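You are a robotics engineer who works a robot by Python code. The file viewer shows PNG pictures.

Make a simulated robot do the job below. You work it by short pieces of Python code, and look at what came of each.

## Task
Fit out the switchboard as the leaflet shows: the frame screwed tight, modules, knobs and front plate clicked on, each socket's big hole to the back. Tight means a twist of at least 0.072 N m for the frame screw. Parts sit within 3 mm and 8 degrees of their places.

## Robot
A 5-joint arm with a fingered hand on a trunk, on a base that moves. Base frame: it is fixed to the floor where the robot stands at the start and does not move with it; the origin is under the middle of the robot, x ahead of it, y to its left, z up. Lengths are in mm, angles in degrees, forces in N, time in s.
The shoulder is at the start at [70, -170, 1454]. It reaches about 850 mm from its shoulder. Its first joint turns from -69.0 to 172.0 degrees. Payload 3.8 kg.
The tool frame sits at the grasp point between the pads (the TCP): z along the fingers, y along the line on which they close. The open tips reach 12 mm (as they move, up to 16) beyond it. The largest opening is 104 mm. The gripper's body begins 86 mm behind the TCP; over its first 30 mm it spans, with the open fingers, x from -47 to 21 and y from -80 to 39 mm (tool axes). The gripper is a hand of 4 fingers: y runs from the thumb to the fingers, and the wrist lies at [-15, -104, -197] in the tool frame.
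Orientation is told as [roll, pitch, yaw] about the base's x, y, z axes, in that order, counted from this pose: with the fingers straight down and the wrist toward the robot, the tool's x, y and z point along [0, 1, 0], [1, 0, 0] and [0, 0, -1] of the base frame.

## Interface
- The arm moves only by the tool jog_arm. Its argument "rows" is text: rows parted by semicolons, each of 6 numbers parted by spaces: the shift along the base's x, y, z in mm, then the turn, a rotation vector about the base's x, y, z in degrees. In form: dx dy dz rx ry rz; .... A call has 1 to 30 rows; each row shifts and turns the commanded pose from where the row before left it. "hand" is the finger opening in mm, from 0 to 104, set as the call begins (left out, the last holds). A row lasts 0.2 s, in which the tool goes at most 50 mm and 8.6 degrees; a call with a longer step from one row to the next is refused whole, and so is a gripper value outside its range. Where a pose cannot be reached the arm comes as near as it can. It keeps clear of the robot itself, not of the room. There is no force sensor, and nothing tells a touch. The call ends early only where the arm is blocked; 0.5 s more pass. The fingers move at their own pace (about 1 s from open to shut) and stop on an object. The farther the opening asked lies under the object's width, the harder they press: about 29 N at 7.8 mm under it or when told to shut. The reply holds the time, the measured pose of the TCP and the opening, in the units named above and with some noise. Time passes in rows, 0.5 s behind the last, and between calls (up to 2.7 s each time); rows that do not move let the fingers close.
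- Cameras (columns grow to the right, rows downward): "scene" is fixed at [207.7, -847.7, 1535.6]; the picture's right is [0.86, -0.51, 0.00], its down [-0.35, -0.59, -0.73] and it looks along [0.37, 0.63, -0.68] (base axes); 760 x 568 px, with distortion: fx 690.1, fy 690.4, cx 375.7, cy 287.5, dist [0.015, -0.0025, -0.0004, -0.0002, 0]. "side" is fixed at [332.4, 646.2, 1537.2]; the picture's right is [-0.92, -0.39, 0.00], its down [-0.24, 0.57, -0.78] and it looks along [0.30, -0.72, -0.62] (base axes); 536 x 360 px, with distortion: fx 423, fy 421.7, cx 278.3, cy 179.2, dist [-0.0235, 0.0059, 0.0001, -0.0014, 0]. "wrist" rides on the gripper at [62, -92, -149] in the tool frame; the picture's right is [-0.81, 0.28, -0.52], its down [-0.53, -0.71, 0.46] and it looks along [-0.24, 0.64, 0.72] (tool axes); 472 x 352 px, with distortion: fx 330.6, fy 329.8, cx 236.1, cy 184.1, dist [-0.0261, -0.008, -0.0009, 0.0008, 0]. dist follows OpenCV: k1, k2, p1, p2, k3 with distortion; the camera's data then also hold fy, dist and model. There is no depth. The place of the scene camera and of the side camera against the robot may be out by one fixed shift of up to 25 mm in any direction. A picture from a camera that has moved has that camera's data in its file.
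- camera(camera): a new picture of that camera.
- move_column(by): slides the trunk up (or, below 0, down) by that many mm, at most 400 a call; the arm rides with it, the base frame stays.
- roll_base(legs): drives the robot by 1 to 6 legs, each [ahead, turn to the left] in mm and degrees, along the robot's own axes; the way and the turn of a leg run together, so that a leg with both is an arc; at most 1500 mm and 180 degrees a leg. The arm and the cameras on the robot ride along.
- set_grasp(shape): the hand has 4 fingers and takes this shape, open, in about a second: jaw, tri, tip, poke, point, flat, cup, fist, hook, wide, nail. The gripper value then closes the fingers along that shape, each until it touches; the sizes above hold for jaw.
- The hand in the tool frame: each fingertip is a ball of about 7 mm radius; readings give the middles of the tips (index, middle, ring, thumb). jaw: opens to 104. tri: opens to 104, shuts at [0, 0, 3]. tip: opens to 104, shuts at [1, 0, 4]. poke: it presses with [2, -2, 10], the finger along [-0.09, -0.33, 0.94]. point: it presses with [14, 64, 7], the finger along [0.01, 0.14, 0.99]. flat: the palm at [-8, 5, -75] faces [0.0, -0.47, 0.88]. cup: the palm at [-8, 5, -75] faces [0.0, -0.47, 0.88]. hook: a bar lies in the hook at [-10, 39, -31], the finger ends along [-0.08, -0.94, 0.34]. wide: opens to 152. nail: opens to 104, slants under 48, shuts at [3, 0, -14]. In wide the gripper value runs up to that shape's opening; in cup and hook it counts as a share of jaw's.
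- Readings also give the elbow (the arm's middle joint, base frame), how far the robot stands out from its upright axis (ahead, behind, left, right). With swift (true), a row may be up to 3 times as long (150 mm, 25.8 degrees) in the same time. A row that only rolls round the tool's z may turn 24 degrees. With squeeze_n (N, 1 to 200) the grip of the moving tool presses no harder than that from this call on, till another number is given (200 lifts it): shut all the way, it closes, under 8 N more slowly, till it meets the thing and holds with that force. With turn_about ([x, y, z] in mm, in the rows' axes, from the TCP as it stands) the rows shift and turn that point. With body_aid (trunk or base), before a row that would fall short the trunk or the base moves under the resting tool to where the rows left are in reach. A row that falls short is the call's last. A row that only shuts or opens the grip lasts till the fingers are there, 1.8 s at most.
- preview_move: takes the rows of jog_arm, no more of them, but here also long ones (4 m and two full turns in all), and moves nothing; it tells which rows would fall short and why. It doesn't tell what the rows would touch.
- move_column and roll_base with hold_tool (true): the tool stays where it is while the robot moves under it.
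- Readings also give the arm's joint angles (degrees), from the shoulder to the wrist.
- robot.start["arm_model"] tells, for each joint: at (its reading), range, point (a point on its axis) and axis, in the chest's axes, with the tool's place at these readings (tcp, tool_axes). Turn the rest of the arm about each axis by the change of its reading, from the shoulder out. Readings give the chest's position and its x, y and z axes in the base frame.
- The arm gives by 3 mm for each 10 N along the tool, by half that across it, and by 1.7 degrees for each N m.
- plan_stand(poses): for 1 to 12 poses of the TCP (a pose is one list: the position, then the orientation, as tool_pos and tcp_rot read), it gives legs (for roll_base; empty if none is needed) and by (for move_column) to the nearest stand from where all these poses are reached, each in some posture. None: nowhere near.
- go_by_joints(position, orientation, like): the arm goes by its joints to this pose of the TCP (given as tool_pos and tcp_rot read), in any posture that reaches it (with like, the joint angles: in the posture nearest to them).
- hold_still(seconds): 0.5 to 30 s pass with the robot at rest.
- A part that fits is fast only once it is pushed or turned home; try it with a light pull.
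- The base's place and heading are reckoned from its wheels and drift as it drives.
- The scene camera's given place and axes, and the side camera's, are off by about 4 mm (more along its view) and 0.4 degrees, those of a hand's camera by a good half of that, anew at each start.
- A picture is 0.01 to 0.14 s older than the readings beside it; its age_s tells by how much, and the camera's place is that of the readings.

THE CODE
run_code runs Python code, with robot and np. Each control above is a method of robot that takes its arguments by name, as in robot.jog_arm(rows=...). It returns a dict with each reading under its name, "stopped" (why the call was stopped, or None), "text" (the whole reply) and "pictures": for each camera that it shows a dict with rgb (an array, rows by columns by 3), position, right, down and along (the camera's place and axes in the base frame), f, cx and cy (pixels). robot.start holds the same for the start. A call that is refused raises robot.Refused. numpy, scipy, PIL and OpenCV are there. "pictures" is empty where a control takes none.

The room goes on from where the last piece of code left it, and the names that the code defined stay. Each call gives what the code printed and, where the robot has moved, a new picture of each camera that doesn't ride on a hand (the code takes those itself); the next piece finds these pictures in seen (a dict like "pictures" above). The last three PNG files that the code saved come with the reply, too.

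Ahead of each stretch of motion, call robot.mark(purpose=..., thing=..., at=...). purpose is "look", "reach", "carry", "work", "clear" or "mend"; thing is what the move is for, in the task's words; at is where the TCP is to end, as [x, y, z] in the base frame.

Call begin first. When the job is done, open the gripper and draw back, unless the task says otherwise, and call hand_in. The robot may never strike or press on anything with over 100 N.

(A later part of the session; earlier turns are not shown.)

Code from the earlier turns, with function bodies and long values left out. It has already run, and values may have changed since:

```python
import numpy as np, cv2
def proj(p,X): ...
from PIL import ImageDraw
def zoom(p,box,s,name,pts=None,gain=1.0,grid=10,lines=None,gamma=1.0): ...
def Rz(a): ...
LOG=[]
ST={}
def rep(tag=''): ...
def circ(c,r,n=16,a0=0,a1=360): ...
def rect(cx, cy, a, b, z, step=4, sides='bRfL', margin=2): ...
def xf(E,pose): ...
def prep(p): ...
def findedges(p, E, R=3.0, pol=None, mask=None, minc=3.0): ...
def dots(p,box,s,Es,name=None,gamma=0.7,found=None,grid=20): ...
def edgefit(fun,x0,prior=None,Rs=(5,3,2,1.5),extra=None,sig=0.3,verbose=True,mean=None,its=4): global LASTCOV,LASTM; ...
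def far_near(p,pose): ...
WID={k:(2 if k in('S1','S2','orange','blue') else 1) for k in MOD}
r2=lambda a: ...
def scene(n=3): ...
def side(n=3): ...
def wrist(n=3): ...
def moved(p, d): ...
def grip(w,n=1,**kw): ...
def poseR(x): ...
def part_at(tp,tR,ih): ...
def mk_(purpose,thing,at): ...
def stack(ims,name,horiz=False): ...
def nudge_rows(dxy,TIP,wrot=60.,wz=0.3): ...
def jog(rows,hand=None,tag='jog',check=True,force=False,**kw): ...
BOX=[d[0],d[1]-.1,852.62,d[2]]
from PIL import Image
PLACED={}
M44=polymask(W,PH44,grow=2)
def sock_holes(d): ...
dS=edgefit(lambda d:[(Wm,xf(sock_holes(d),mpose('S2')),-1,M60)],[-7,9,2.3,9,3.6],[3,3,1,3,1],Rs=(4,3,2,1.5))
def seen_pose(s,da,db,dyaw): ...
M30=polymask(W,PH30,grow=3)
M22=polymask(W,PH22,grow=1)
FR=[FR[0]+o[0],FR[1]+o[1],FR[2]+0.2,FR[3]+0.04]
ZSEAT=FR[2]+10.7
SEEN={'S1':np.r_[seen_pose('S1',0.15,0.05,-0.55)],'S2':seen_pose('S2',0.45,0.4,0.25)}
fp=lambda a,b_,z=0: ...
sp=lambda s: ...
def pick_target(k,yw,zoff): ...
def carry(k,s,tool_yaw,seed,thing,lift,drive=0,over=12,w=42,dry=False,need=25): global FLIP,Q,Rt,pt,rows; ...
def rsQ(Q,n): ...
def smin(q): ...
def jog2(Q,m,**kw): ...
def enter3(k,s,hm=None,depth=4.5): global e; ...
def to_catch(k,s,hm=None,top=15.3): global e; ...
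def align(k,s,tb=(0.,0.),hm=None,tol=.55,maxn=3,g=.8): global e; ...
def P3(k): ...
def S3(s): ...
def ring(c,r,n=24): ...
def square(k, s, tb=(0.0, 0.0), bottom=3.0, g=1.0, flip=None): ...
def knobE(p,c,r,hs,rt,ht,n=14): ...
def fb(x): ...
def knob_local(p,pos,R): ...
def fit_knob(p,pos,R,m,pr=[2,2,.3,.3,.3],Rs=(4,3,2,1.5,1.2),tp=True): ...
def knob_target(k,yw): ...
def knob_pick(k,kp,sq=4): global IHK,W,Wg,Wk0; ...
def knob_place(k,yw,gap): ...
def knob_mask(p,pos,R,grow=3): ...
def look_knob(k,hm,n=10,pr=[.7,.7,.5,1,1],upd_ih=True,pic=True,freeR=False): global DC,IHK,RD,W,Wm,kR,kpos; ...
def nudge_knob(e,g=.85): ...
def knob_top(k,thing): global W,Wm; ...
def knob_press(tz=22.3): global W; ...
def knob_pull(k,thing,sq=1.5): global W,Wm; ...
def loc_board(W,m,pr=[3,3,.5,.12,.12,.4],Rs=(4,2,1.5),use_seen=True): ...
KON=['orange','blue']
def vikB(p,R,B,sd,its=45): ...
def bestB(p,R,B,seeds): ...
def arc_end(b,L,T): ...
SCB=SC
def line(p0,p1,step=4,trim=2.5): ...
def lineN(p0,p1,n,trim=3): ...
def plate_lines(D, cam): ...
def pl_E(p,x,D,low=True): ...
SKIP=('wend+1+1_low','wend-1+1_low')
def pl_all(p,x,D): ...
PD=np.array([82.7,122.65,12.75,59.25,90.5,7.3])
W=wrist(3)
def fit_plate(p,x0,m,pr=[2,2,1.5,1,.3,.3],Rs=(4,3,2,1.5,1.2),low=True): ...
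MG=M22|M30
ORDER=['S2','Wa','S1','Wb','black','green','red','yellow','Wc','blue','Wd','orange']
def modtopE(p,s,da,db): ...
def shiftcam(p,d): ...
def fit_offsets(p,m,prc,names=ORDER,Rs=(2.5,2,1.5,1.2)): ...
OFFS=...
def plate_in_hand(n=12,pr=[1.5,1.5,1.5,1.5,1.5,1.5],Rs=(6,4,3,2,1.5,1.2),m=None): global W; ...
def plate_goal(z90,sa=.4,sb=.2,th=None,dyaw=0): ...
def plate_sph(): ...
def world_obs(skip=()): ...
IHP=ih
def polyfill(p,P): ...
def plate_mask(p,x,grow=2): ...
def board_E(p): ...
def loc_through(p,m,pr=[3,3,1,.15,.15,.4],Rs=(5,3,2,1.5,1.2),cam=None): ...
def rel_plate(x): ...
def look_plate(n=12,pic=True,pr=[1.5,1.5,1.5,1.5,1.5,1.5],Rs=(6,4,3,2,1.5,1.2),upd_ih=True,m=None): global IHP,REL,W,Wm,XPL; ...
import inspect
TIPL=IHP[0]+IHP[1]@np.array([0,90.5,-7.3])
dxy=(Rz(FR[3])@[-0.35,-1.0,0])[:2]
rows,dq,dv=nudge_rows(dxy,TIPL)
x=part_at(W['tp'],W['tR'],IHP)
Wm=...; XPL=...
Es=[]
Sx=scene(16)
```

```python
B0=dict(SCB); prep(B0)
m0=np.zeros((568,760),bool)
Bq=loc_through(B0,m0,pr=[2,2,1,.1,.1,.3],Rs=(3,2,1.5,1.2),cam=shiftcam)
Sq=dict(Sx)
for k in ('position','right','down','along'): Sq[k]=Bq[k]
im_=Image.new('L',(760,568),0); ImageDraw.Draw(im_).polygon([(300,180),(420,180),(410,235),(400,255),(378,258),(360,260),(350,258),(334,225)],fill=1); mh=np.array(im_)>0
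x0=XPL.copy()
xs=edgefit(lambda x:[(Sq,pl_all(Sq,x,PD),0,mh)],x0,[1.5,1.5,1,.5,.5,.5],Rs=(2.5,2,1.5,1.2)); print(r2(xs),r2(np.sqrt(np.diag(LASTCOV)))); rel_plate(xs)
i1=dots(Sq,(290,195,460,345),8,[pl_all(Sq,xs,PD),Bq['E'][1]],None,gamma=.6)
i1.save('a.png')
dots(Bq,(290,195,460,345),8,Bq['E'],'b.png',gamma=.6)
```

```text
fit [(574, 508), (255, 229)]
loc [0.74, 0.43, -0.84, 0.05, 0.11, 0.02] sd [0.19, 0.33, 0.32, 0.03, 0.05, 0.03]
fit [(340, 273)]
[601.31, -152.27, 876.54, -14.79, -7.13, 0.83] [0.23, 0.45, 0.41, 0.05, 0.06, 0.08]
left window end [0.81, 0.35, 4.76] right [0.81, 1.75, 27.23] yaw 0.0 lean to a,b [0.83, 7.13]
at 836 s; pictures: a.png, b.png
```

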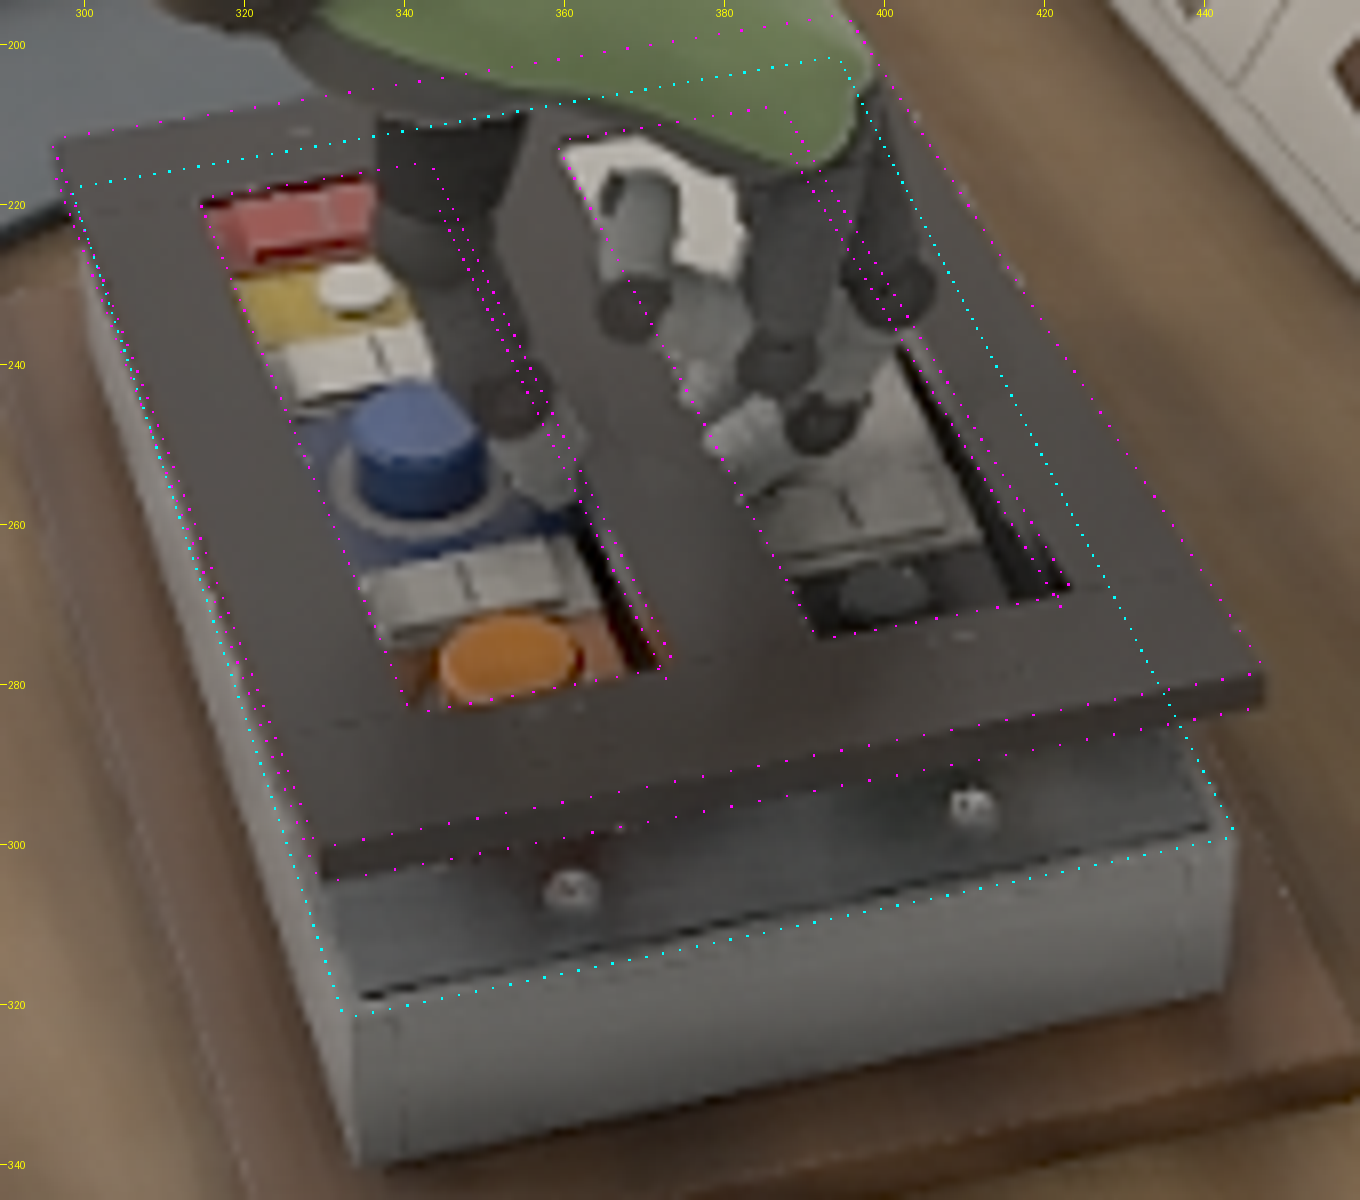

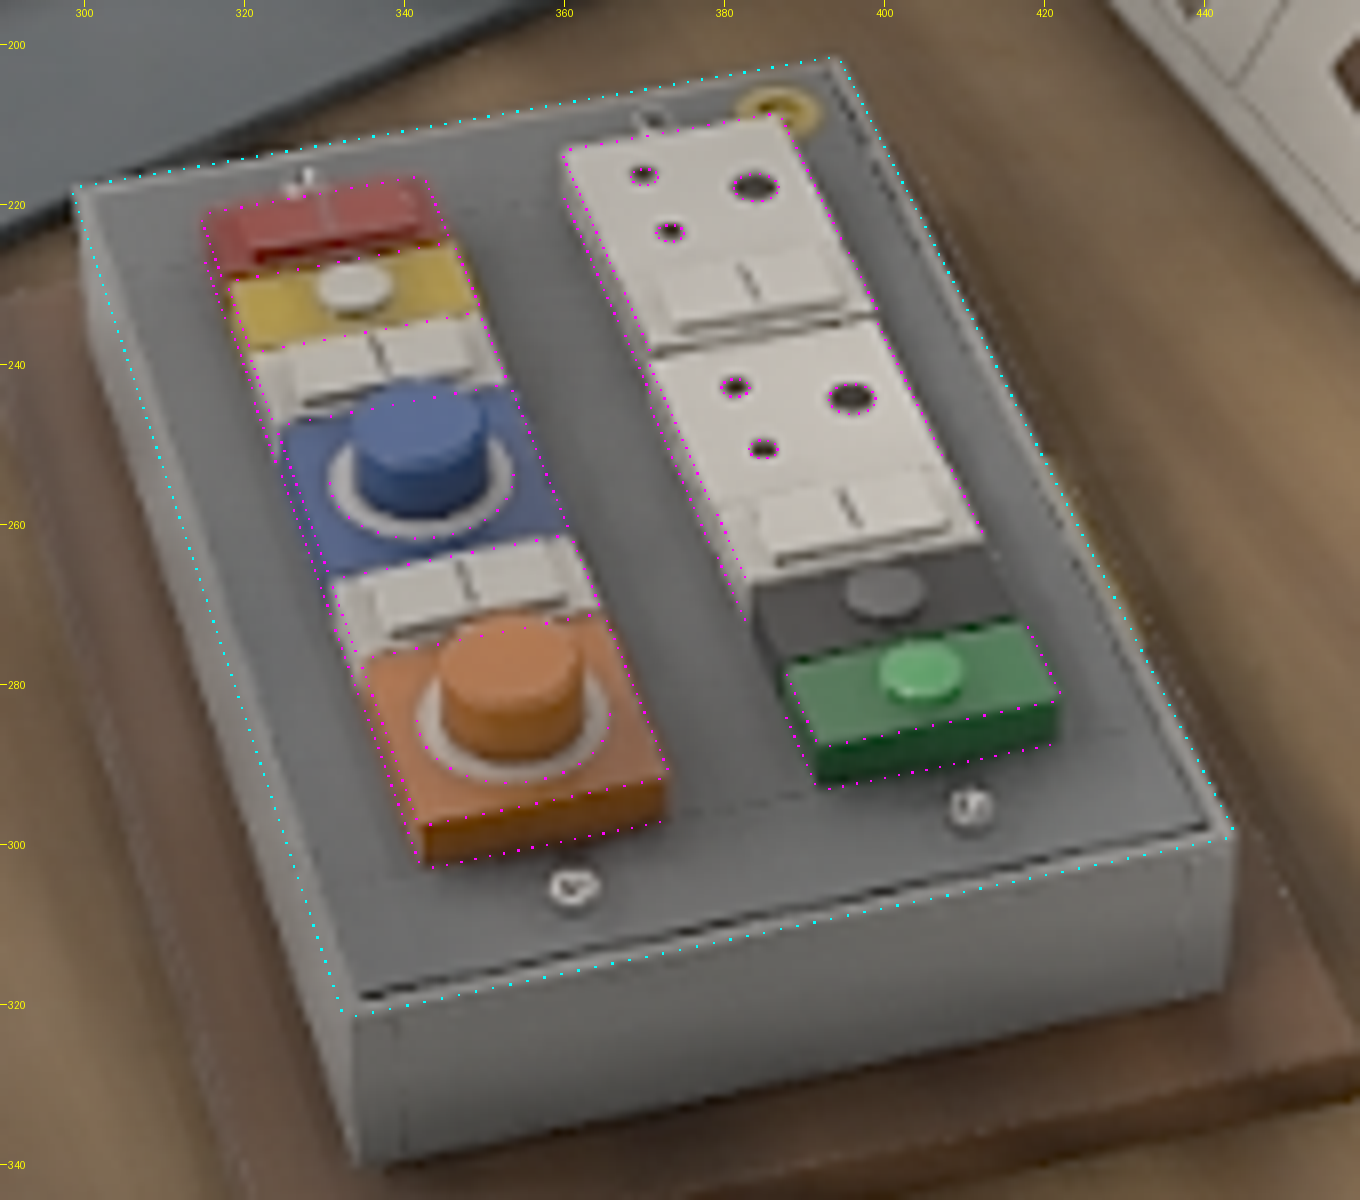

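```python
W_prev=W
dxy=(Rz(FR[3])@[-0.42,0.0,0])[:2]
rows,dq,dv=nudge_rows(dxy,[0,0,0]); print(r2(rows),r2(dq),r2(dv))
jog(list(rows)+[np.zeros(6)]); rep(); print(ST['fingertips'])
def scene_plate(x0,n=16,mh_=None,Rs=(2.5,2,1.5,1.2),pr=[1.5,1.5,1,.5,.5,.5]):
    global Sq
    Sx=scene(n); prep(Sx); Sq=dict(Sx)
    for k in ('position','right','down','along'): Sq[k]=Bq[k]
    xs=edgefit(lambda x:[(Sq,pl_all(Sq,x,PD),0,mh if mh_ is None else mh_)],x0,pr,Rs=Rs); print(r2(xs),r2(np.sqrt(np.diag(LASTCOV)))); rel_plate(xs); return xs
xs2=scene_plate(x0)
x,IHP=plate_in_hand(16)
Wm=loc_through(W,MG|plate_mask(W,x),pr=[1,1,.5,.1,.1,.15],Rs=(2,1.5,1.2,1.0)); XPL=part_at(Wm['tp'],Wm['tR'],IHP); REL=rel_plate(XPL); print('tcp',r2(Wm['tp'][2]-FR[2]))
stack([zoom(W_prev,(0,70,330,352),3,None,gamma=.55,grid=20),zoom(W,(0,70,330,352),3,None,gamma=.55,grid=20)],'a.png',True)
```

```text
[[-0.41, 0.1, -0.02, 0.02, 0.04, -0.0]] [-0.01, -0.04, 0.04, -0.01, -0.01] [-0.41, 0.11, -0.02]
 t 837.2 tcp [595.2, -165.4, 878.2] [-5.0, 0.4, -13.9] gap 19.2 q [-45.2  44.5 110.5 -78.9 116.4] h 1429.1 base [ 113.3 -193.3   75.4] model err [-0.7 -0.4 -0.8] [-0.08, 0.01, 0.01] 
[[8.4, 14.4, 4.0], [-7.9, 15.5, 2.7], [-24.5, -3.5, -65.2], [-0.5, -17.3, 1.7]]
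fit [(343, 287)]
[600.75, -152.56, 876.3, -14.99, -7.0, 0.95] [0.23, 0.44, 0.39, 0.05, 0.06, 0.08]
left window end [0.62, -0.03, 4.73] right [0.02, 1.32, 26.79] yaw -0.19 lean to a,b [0.97, 7.0]
fit [(199, 176)]
plate [600.99, -152.65, 875.94, -15.03, -7.12, 0.83] sd [0.05, 0.06, 0.07, 0.03, 0.05, 0.06]
tcp in plate [0.35, -17.07, -0.23] turn in hand (a,b,z axes) [0.14, 0.07, -0.35]
fit [(144, 107), (0, 0)]
loc [-0.23, 0.08, 0.49, -0.0, -0.06, 0.18] sd [0.06, 0.04, 0.1, 0.07, 0.07, 0.03]
left window end [0.42, -0.08, 4.7] right [0.2, 1.31, 27.08] yaw -0.07 lean to a,b [0.77, 7.1]
tcp 25.01
at 837 s; pictures: scene, side, a.png
```

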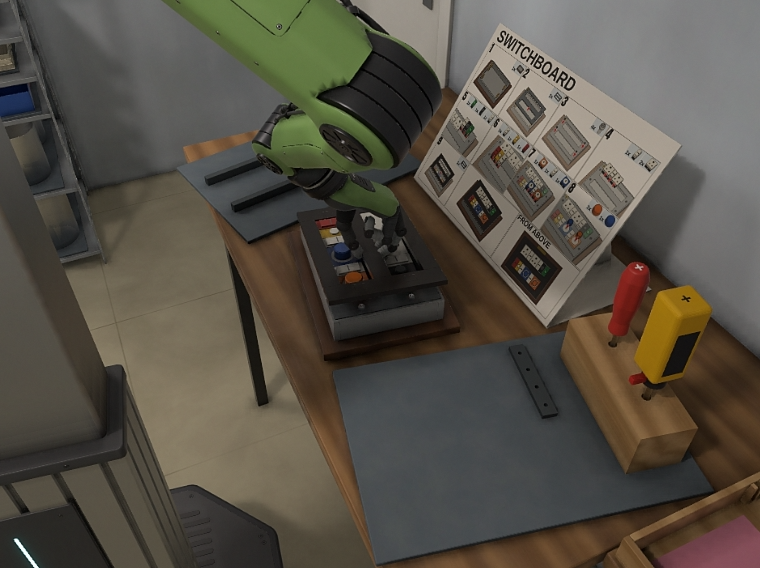

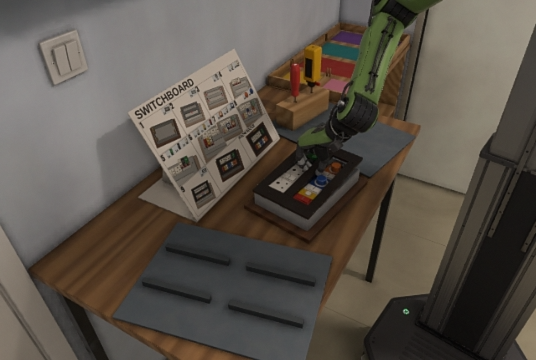

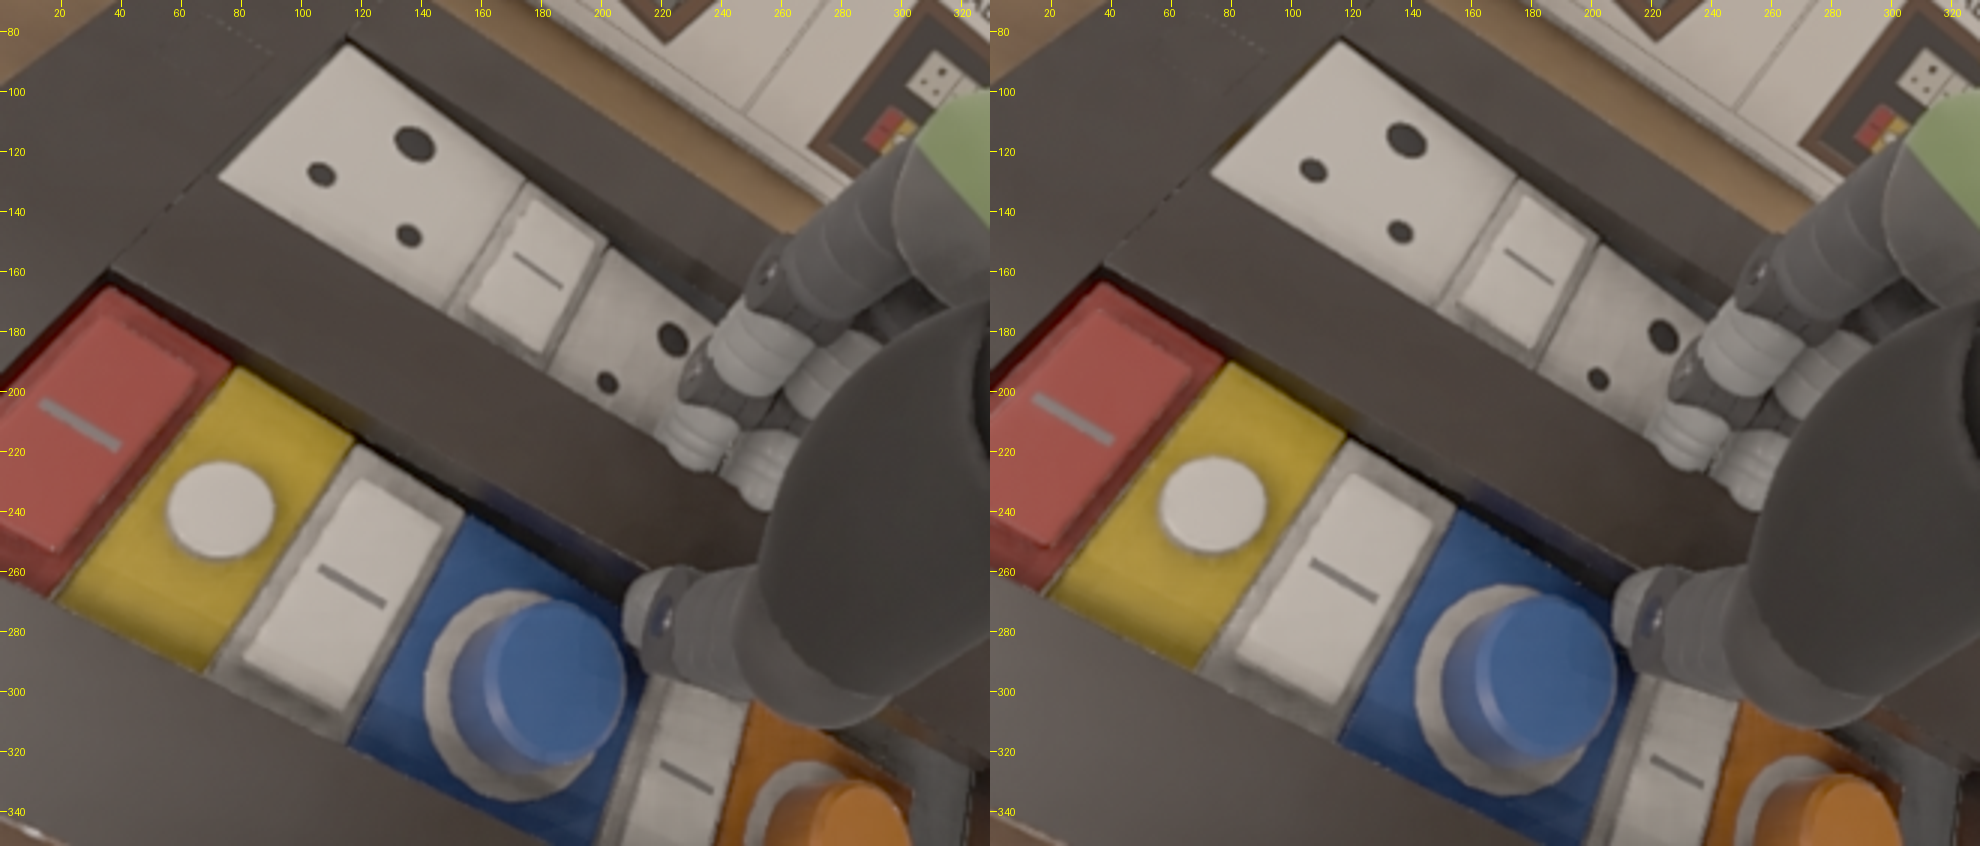

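```python
grip(28.5,n=3); rep()
xflat=np.r_[fp(0.3,0,7.3),FR[3],0,0]
Sx=scene(8); Dx=side(8); W=wrist(8)
i1=zoom(Sx,(285,195,460,345),6.8,None,gamma=.6,grid=20)
i2=zoom(Dx,(245,135,375,225),9.15,None,gamma=.6,grid=20)
stack([i1,i2],'b.png')
zoom(W,(0,40,400,352),4,'a.png',gamma=.55,grid=20)
```

```text
grip 28.5 gap 28.7 tips [[8.2, 21.4, 4.6], [-9.1, 20.1, 4.7], [-25.3, -5.5, -61.2], [-0.3, -20.7, 2.8]] t 838.7
 t 838.7 tcp [594.2, -164.4, 879.6] [-5.0, 0.4, -13.9] gap 28.7 q [-45.2  44.5 110.6 -79.  116.4] h 1429.2 base [ 112.7 -193.3   75.4] model err [-1.1  0.4 -0.1] [-0.08, 0.03, 0.01]
at 839 s; pictures: scene, side, b.png, a.png
```

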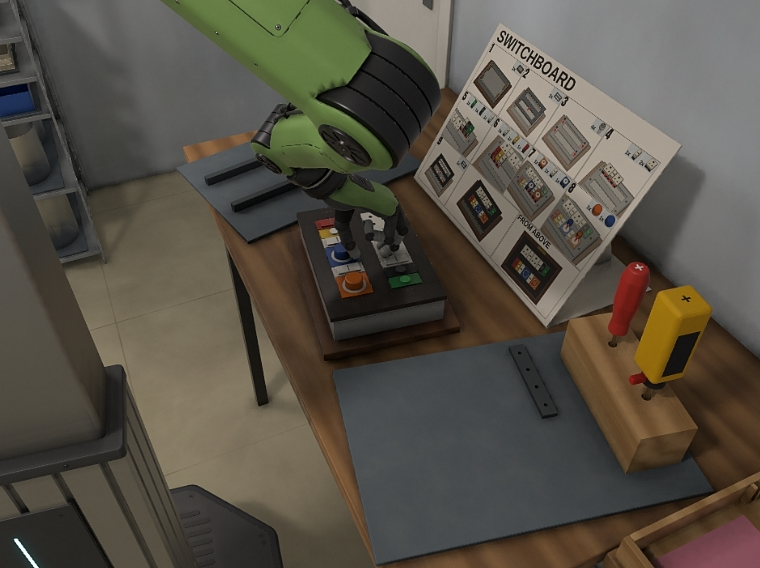

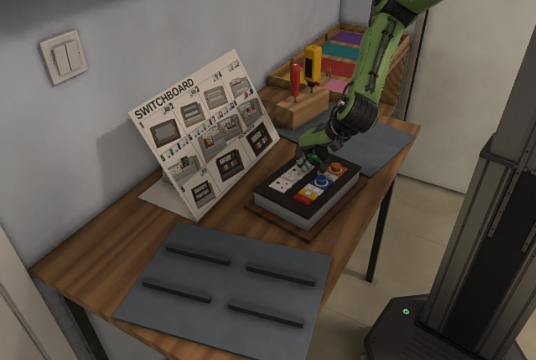

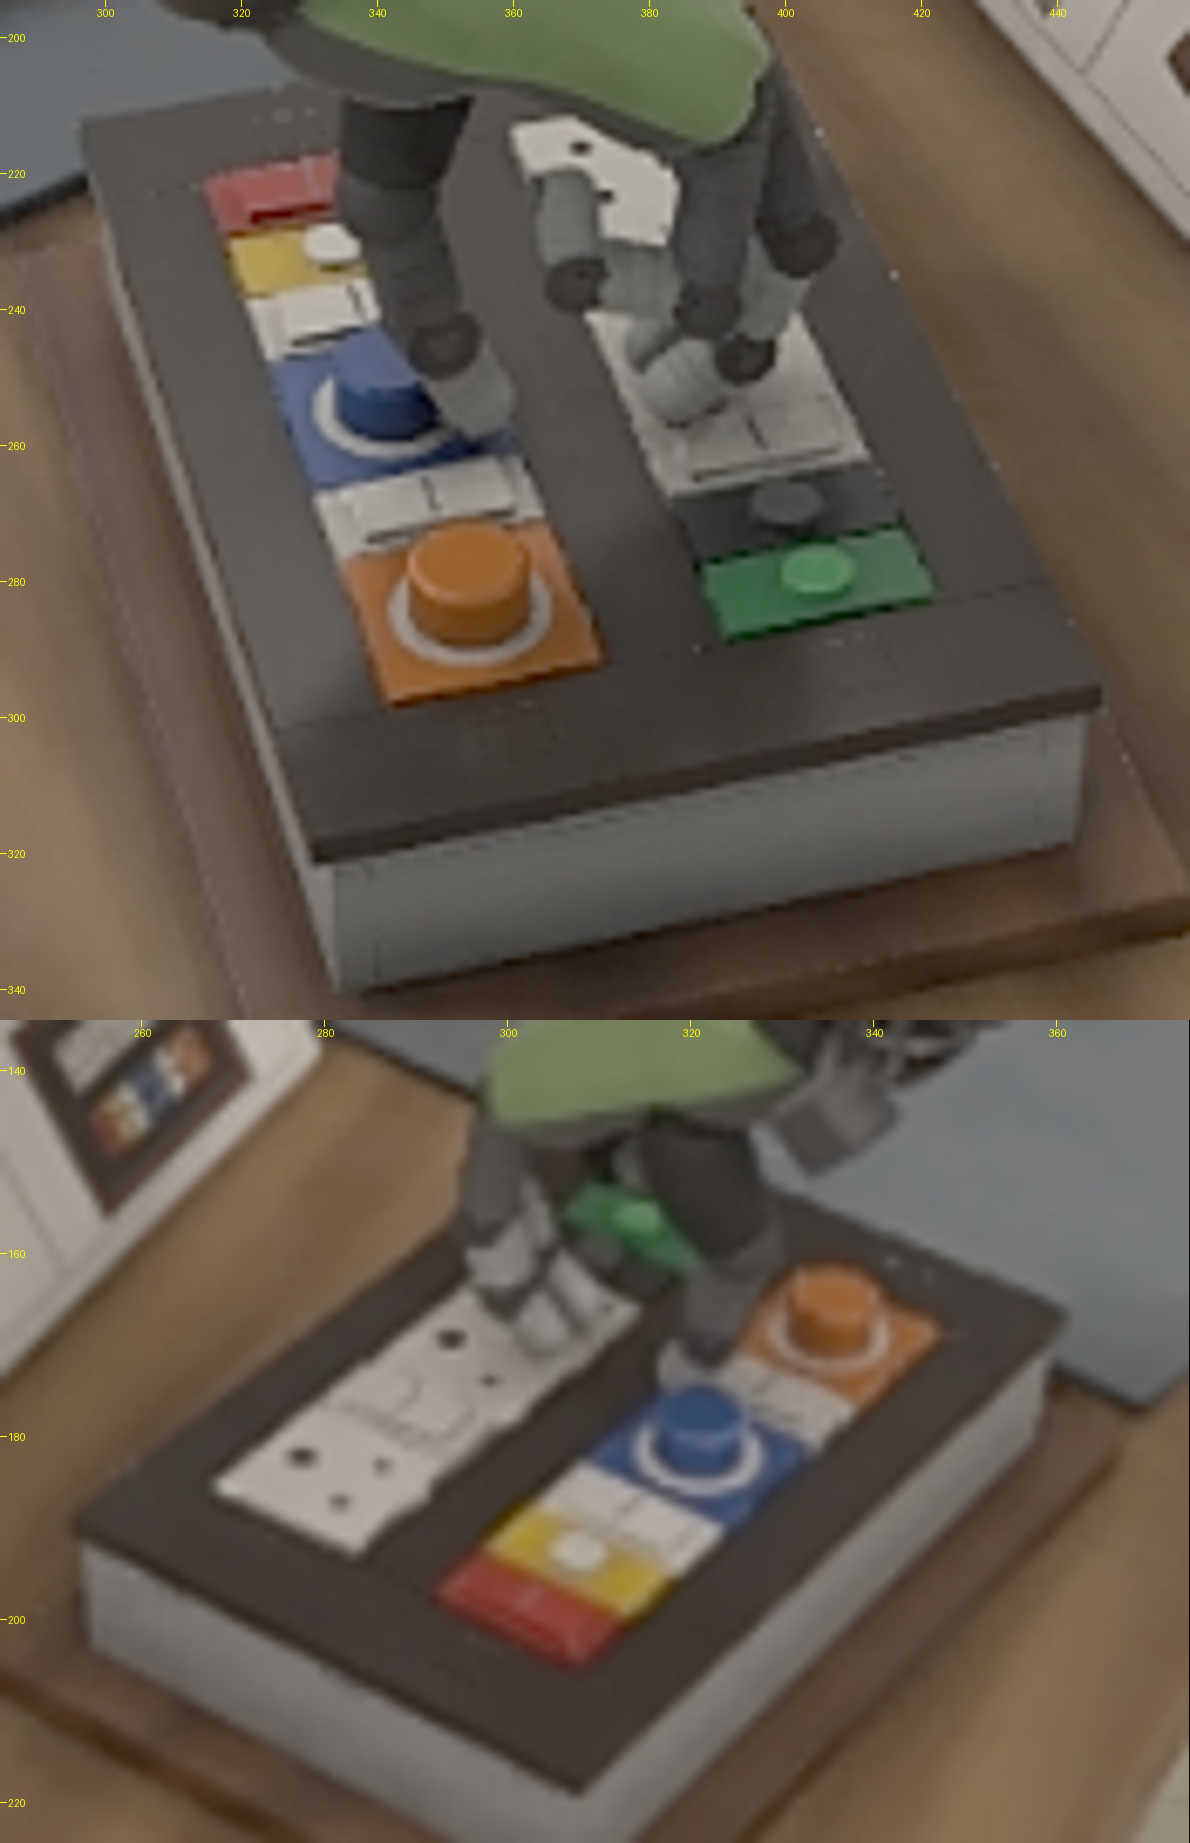

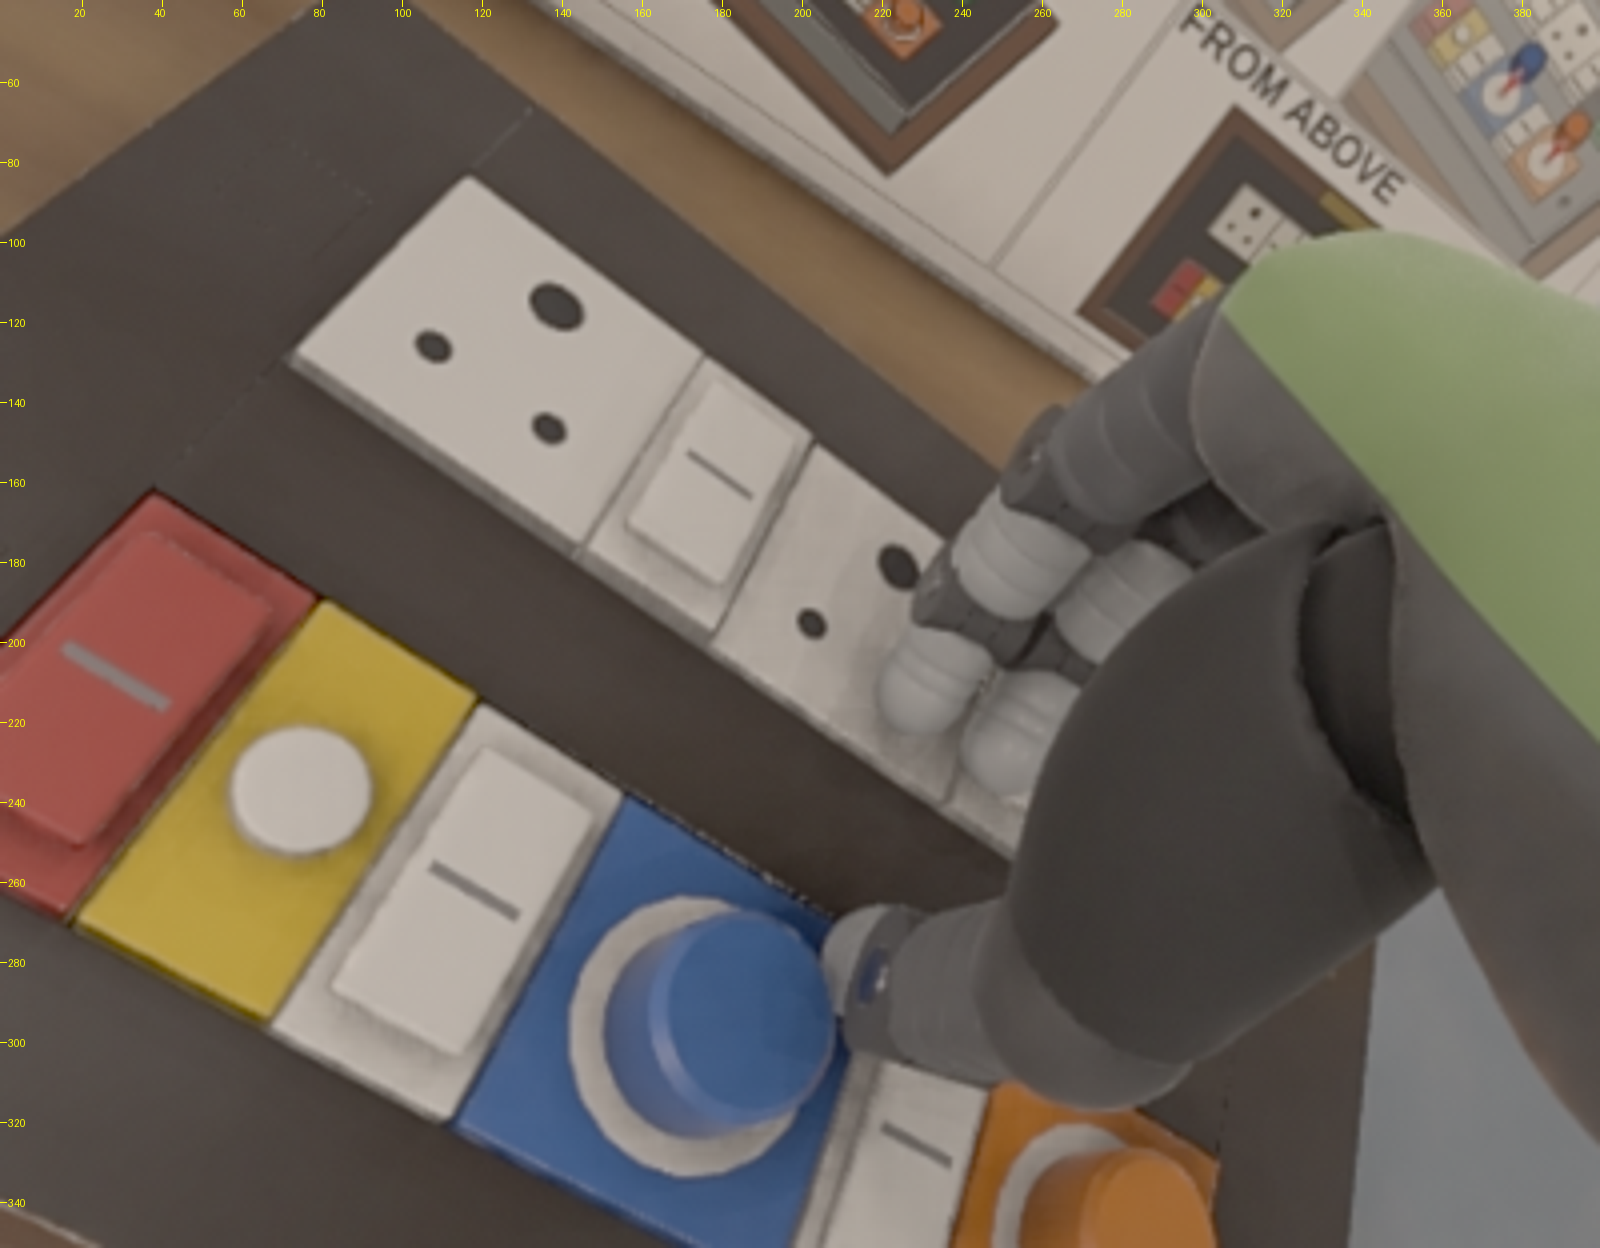

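```python
def flatE(p,x):
    o=pl_E(p,x,PD); return o
print(list(flatE(Sq,xflat).keys()))
def outerE(p,x): return np.vstack([v for k,v in pl_E(p,x,PD).items() if not k.startswith('w')])
```

```text
['outA+1', 'outB+1', 'win+1', 'wout+1', 'wout+1_low', 'wend+1+1', 'wend+1+1_low', 'wend+1-1', 'outA-1', 'outB-1', 'outA-1_low', 'outB-1_low', 'win-1', 'win-1_low', 'wout-1', 'wend-1+1', 'wend-1+1_low', 'wend-1-1']
at 839 s; pictures: none, as the robot has not moved
```

```python
def outerE(p,x,low=True): return np.vstack([v for k,v in pl_E(p,x,PD,low).items() if k.startswith('out')])
def faceE(p):
    L=[]
    for s in ORDER:
        k=PLACED[s]; x=seen_pose(s,*OFFS[s],0); E=[]
        if k[0]=='S': E.append(sock_holes(dS))
        if k in ('blue','orange'):
            a=np.degrees(np.arctan2(*(np.array(p['position'])-x[:3])[1::-1]))-FR[3]; E.append(circ((0,0,.3),16.95,16,a-95,a+95))
        if k!='black':
            w=22.5*WID[k]-.64; far,near=far_near(p,x)
            e=''.join(c for c in far if c in 'bf' or (c=='L' and s in ('S2','red')) or (c=='R' and s in ('green','orange')))
            if e: E.append(rect(0,0,45,w,0,2.5,e))
        if E: L.append(xf(np.vstack(E),x))
    return np.vstack(L)
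def loc_face(p,m,pr=[1.5,1.5,.6,.12,.12,.2],Rs=(3,2,1.5,1.2),cam=None):
    for k_ in KON: m=m|knob_mask(p,np.r_[SEEN[k_][:2],ZSEAT],np.eye(3),grow=2)
    E=faceE(p); mv=moved if cam is None else cam
    d=edgefit(lambda d:[(mv(p,d),E,0,m)],np.zeros(6),pr,Rs=Rs); q=mv(p,d); q['E']=[E]; q['m']=m; print('loc',r2(d),'sd',r2(np.sqrt(np.diag(LASTCOV)))); return q
def flat_rep(x):
    R=poseR(x); Rf=Rz(FR[3]); c=Rf.T@(x[:3]-FR[:3])
    zs={n:r2((x[:3]+R@[a,b,0])[2]-FR[2]) for n,(a,b) in dict(BL=(82,122),BR=(82,-122),FL=(-82,122),FRt=(-82,-122)).items()}
    print('plate a,b,top',r2(c),'yaw',r2(x[3]-FR[3]),'corner tops',zs)
W=wrist(16); Wm=loc_face(W,M30|MG|M44)
Sx=scene(16); prep(Sx); Sq=dict(Sx)
for k in ('position','right','down','along'): Sq[k]=Bq[k]
mW=M30|MG|M44
x0=np.r_[fp(0.3,0,8.3),FR[3],0,0]
xs=edgefit(lambda x:[(Sq,outerE(Sq,x),0,mh)],x0,[.5,.5,2,.2,.7,.7],Rs=(2.5,2,1.5,1.2)); flat_rep(xs)
xw=edgefit(lambda x:[(Wm,outerE(Wm,x),0,mW)],x0,[.5,.5,2,.2,.7,.7],Rs=(4,2.5,2,1.5,1.2)); flat_rep(xw)
xb=edgefit(lambda x:[(Wm,outerE(Wm,x),0,mW),(Sq,outerE(Sq,x),0,mh)],x0,[.5,.5,2,.2,.7,.7],Rs=(4,2.5,2,1.5,1.2)); flat_rep(xb)
print('tcp',r2(Rz(FR[3]).T@(Wm['tp']-FR[:3])))
dots(Wm,(0,20,400,352),4,[Wm['E'][0],pl_all(Wm,xb,PD)],'a.png',gamma=.55)
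dots(Sq,(290,195,460,345),8,[outerE(Sq,xb),Bq['E'][1]],'b.png',gamma=.6)
```

```text
fit [(172, 155)]
loc [-0.02, 0.13, -0.31, -0.0, -0.09, -0.08] sd [0.05, 0.05, 0.09, 0.07, 0.05, 0.03]
fit [(205, 161)]
plate a,b,top [0.13, -0.37, 9.49] yaw -0.14 corner tops {'BL': 9.48, 'BR': 9.35, 'FL': 9.64, 'FRt': 9.5}
fit [(54, 54)]
plate a,b,top [0.17, 0.24, 9.18] yaw -0.06 corner tops {'BL': 9.44, 'BR': 9.52, 'FL': 8.83, 'FRt': 8.91}
fit [(54, 54), (206, 160)]
plate a,b,top [0.12, 0.06, 9.34] yaw -0.06 corner tops {'BL': 9.68, 'BR': 9.1, 'FL': 9.58, 'FRt': 9.0}
tcp [-0.17, -15.15, 25.62]
at 839 s; pictures: a.png, b.png
```

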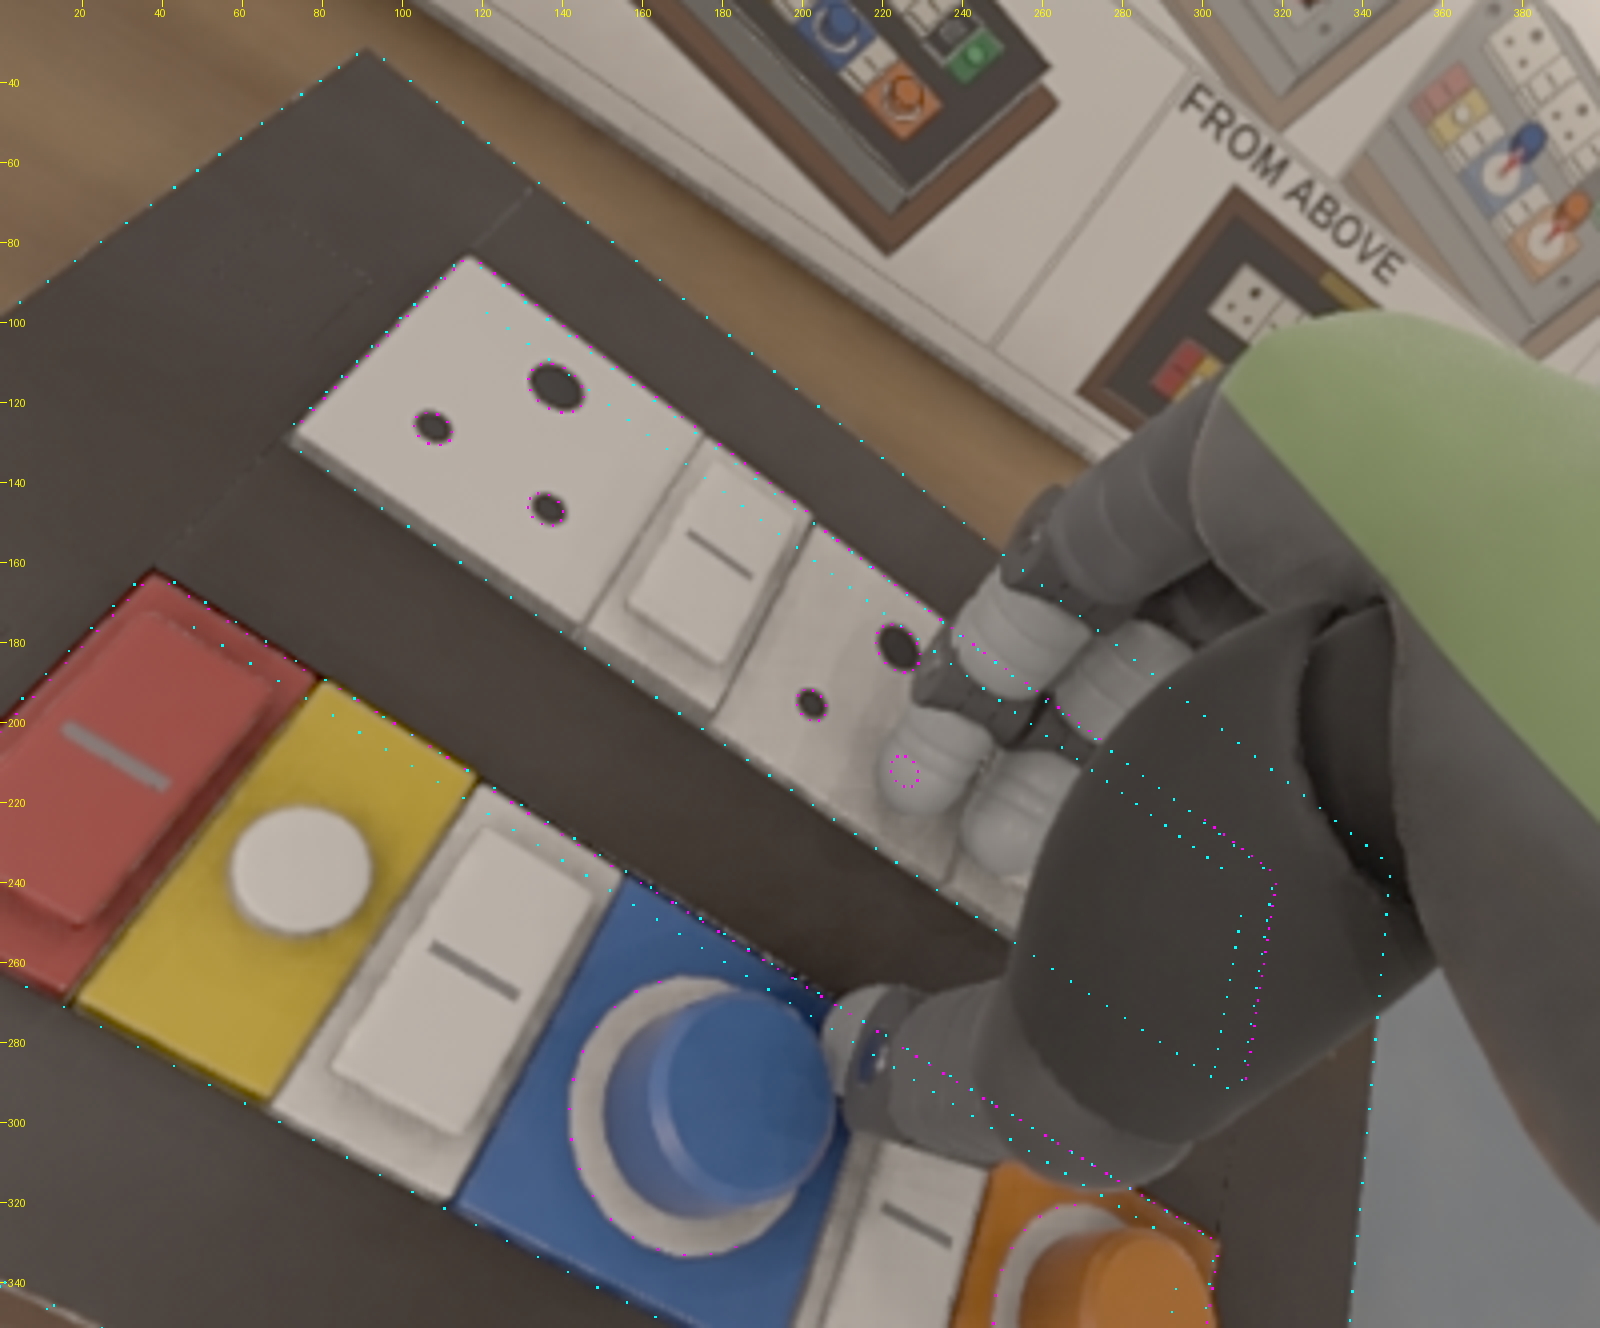

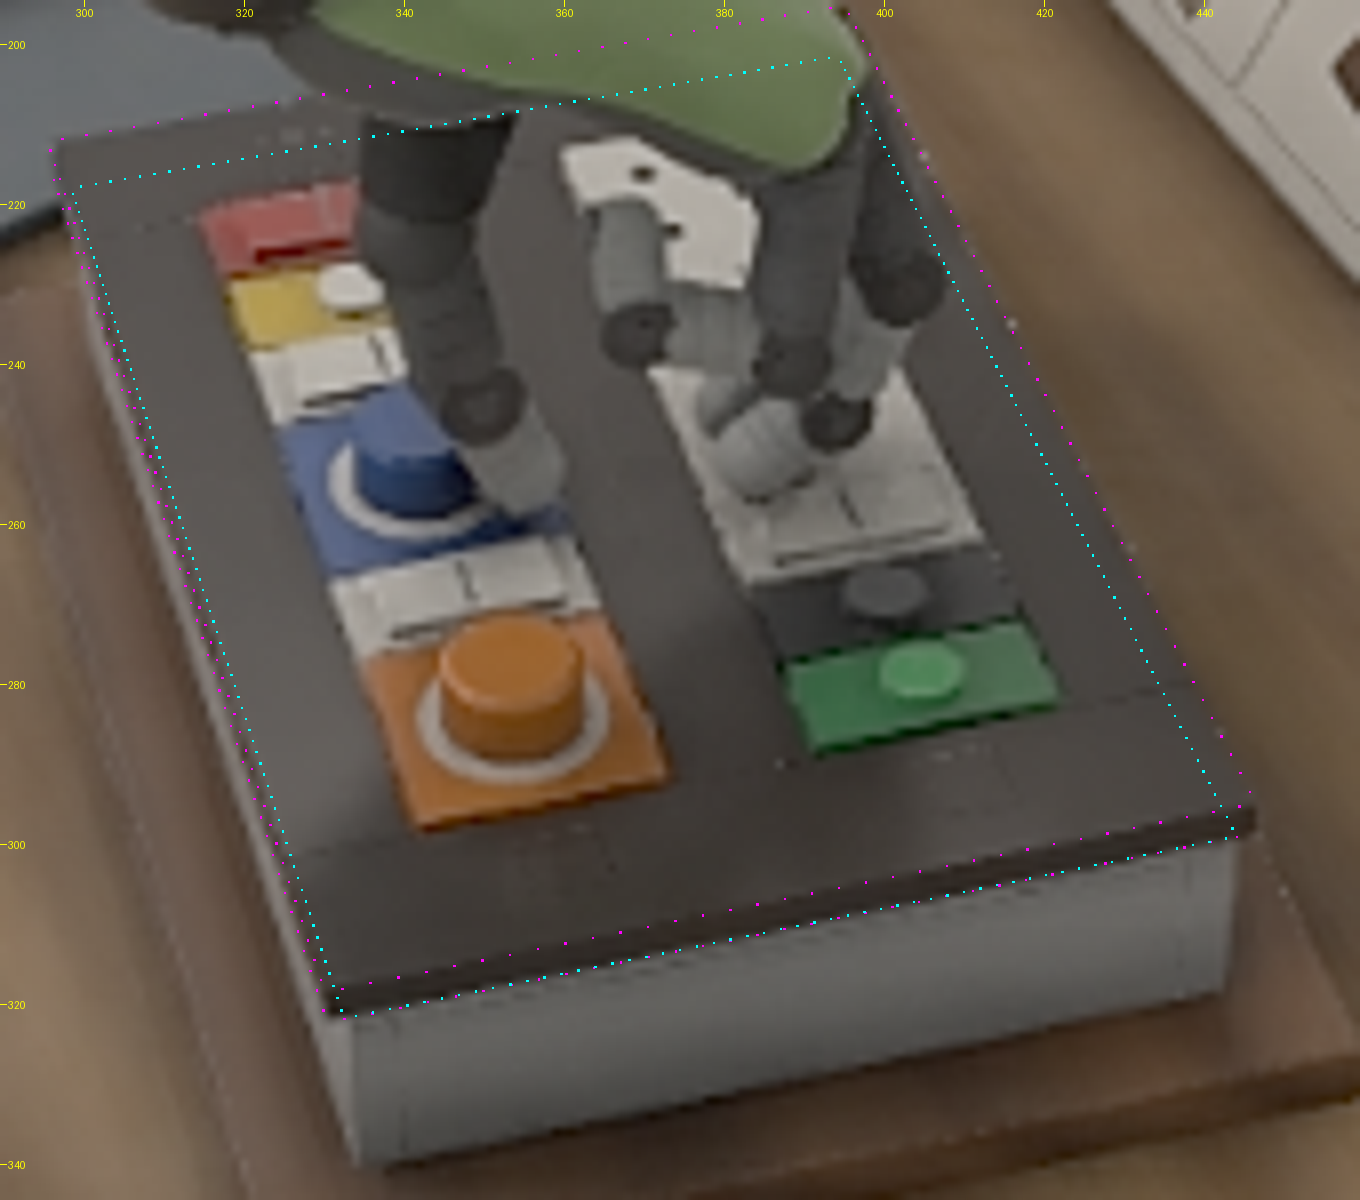

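```python
print(ST.keys())
print(len(LOG))
last=None
for i,(t_,s_) in enumerate(LOG):
    if s_['clock']>560 and s_['finger_gap']<4:
        print(i,t_,s_['clock'],s_['tool_pos'][2],s_['chest position'][2],s_['tcp_rot'],s_['finger_gap'],s_['fingertips'][0],s_['fingertips'][1],s_['fingertips'][3])
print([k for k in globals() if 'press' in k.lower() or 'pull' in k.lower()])
```

```text
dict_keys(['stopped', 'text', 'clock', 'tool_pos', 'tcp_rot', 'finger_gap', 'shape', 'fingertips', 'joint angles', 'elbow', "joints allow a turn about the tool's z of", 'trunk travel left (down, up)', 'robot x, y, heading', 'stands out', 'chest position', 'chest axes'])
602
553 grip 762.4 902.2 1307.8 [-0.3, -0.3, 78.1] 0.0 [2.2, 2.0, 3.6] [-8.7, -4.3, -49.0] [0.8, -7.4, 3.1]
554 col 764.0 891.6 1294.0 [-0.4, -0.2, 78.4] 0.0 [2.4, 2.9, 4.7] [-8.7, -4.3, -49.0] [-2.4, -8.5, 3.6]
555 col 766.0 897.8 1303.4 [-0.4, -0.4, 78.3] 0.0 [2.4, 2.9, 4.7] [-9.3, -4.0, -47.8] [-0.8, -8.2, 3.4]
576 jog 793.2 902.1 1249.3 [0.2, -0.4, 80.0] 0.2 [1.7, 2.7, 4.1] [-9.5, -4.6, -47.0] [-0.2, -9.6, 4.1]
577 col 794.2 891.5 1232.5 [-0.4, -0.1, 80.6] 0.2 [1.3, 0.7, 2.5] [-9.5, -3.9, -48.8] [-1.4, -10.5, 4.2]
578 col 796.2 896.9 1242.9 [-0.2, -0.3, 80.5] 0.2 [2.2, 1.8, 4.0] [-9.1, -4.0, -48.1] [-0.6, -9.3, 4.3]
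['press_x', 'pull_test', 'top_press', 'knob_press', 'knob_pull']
at 839 s; pictures: none, as the robot has not moved
```

```python
import collections
print(collections.Counter(s_['shape'] for t_,s_ in LOG))
for i,(t_,s_) in enumerate(LOG):
    if s_['finger_gap']<8 and s_['shape']!='nail' and s_['clock']>250:
        print(i,t_,s_['shape'],s_['clock'],s_['tool_pos'][2],s_['chest position'][2],s_['tcp_rot'],s_['finger_gap'],s_['fingertips'][0],s_['fingertips'][1],s_['fingertips'][3])
```

```text
Counter({'tip': 321, 'tri': 262, 'nail': 17, 'jaw': 2})
552 jog tip 761.5 902.2 1307.8 [-0.3, -0.3, 78.1] 7.7 [0.6, 11.8, 5.2] [-8.9, -4.8, -46.8] [-0.1, -11.5, 3.6]
553 grip tip 762.4 902.2 1307.8 [-0.3, -0.3, 78.1] 0.0 [2.2, 2.0, 3.6] [-8.7, -4.3, -49.0] [0.8, -7.4, 3.1]
554 col tip 764.0 891.6 1294.0 [-0.4, -0.2, 78.4] 0.0 [2.4, 2.9, 4.7] [-8.7, -4.3, -49.0] [-2.4, -8.5, 3.6]
555 col tip 766.0 897.8 1303.4 [-0.4, -0.4, 78.3] 0.0 [2.4, 2.9, 4.7] [-9.3, -4.0, -47.8] [-0.8, -8.2, 3.4]
576 jog tip 793.2 902.1 1249.3 [0.2, -0.4, 80.0] 0.2 [1.7, 2.7, 4.1] [-9.5, -4.6, -47.0] [-0.2, -9.6, 4.1]
577 col tip 794.2 891.5 1232.5 [-0.4, -0.1, 80.6] 0.2 [1.3, 0.7, 2.5] [-9.5, -3.9, -48.8] [-1.4, -10.5, 4.2]
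578 col tip 796.2 896.9 1242.9 [-0.2, -0.3, 80.5] 0.2 [2.2, 1.8, 4.0] [-9.1, -4.0, -48.1] [-0.6, -9.3, 4.3]
at 839 s; pictures: none, as the robot has not moved
```

```python
robot.mark(**mk_('work','front plate (press it home on its centre bar)',fp(0,-15,17.5)))
grip(0,1,squeeze_n=14)
W=wrist(12); Wm=loc_face(W,M30|MG|M44|M22)
def tips_rel(Wm):
    Rf=Rz(FR[3]); print('tcp',r2(Rf.T@(Wm['tp']-FR[:3])))
    for n,t in zip(('index','middle','ring','thumb'),ST['fingertips']):
        if n!='ring': print(n,t,r2(Rf.T@(Wm['tp']+Wm['tR']@np.array(t)-FR[:3])))
tips_rel(Wm)
Sx=scene(8); Dx=side(8)
T_=np.array([Wm['tp']+Wm['tR']@np.array(t) for t in ST['fingertips']])
stack([zoom(W,(150,150,330,330),5,None,gamma=.55,grid=20,pts=proj(Wm,T_)),zoom(Sx,(335,215,410,290),12,None,gamma=.6,pts=proj(Sq,T_))],'a.png',True)
```

```text
grip 0 gap 0.0 tips [[9.6, 4.0, 4.2], [-9.8, 4.0, 4.1], [-24.9, -7.3, -56.3], [-0.2, -7.1, 2.8]] t 840.4
fit [(172, 155)]
loc [-0.02, 0.13, -0.39, 0.03, -0.09, -0.07] sd [0.05, 0.05, 0.09, 0.07, 0.05, 0.03]
tcp [0.15, -15.27, 25.06]
index [9.6, 4.0, 4.2] [4.05, -6.04, 20.03]
middle [-9.8, 4.0, 4.1] [4.21, -25.36, 21.79]
thumb [-0.2, -7.1, 2.8] [-6.96, -15.77, 22.33]
at 840 s; pictures: scene, side, a.png
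```

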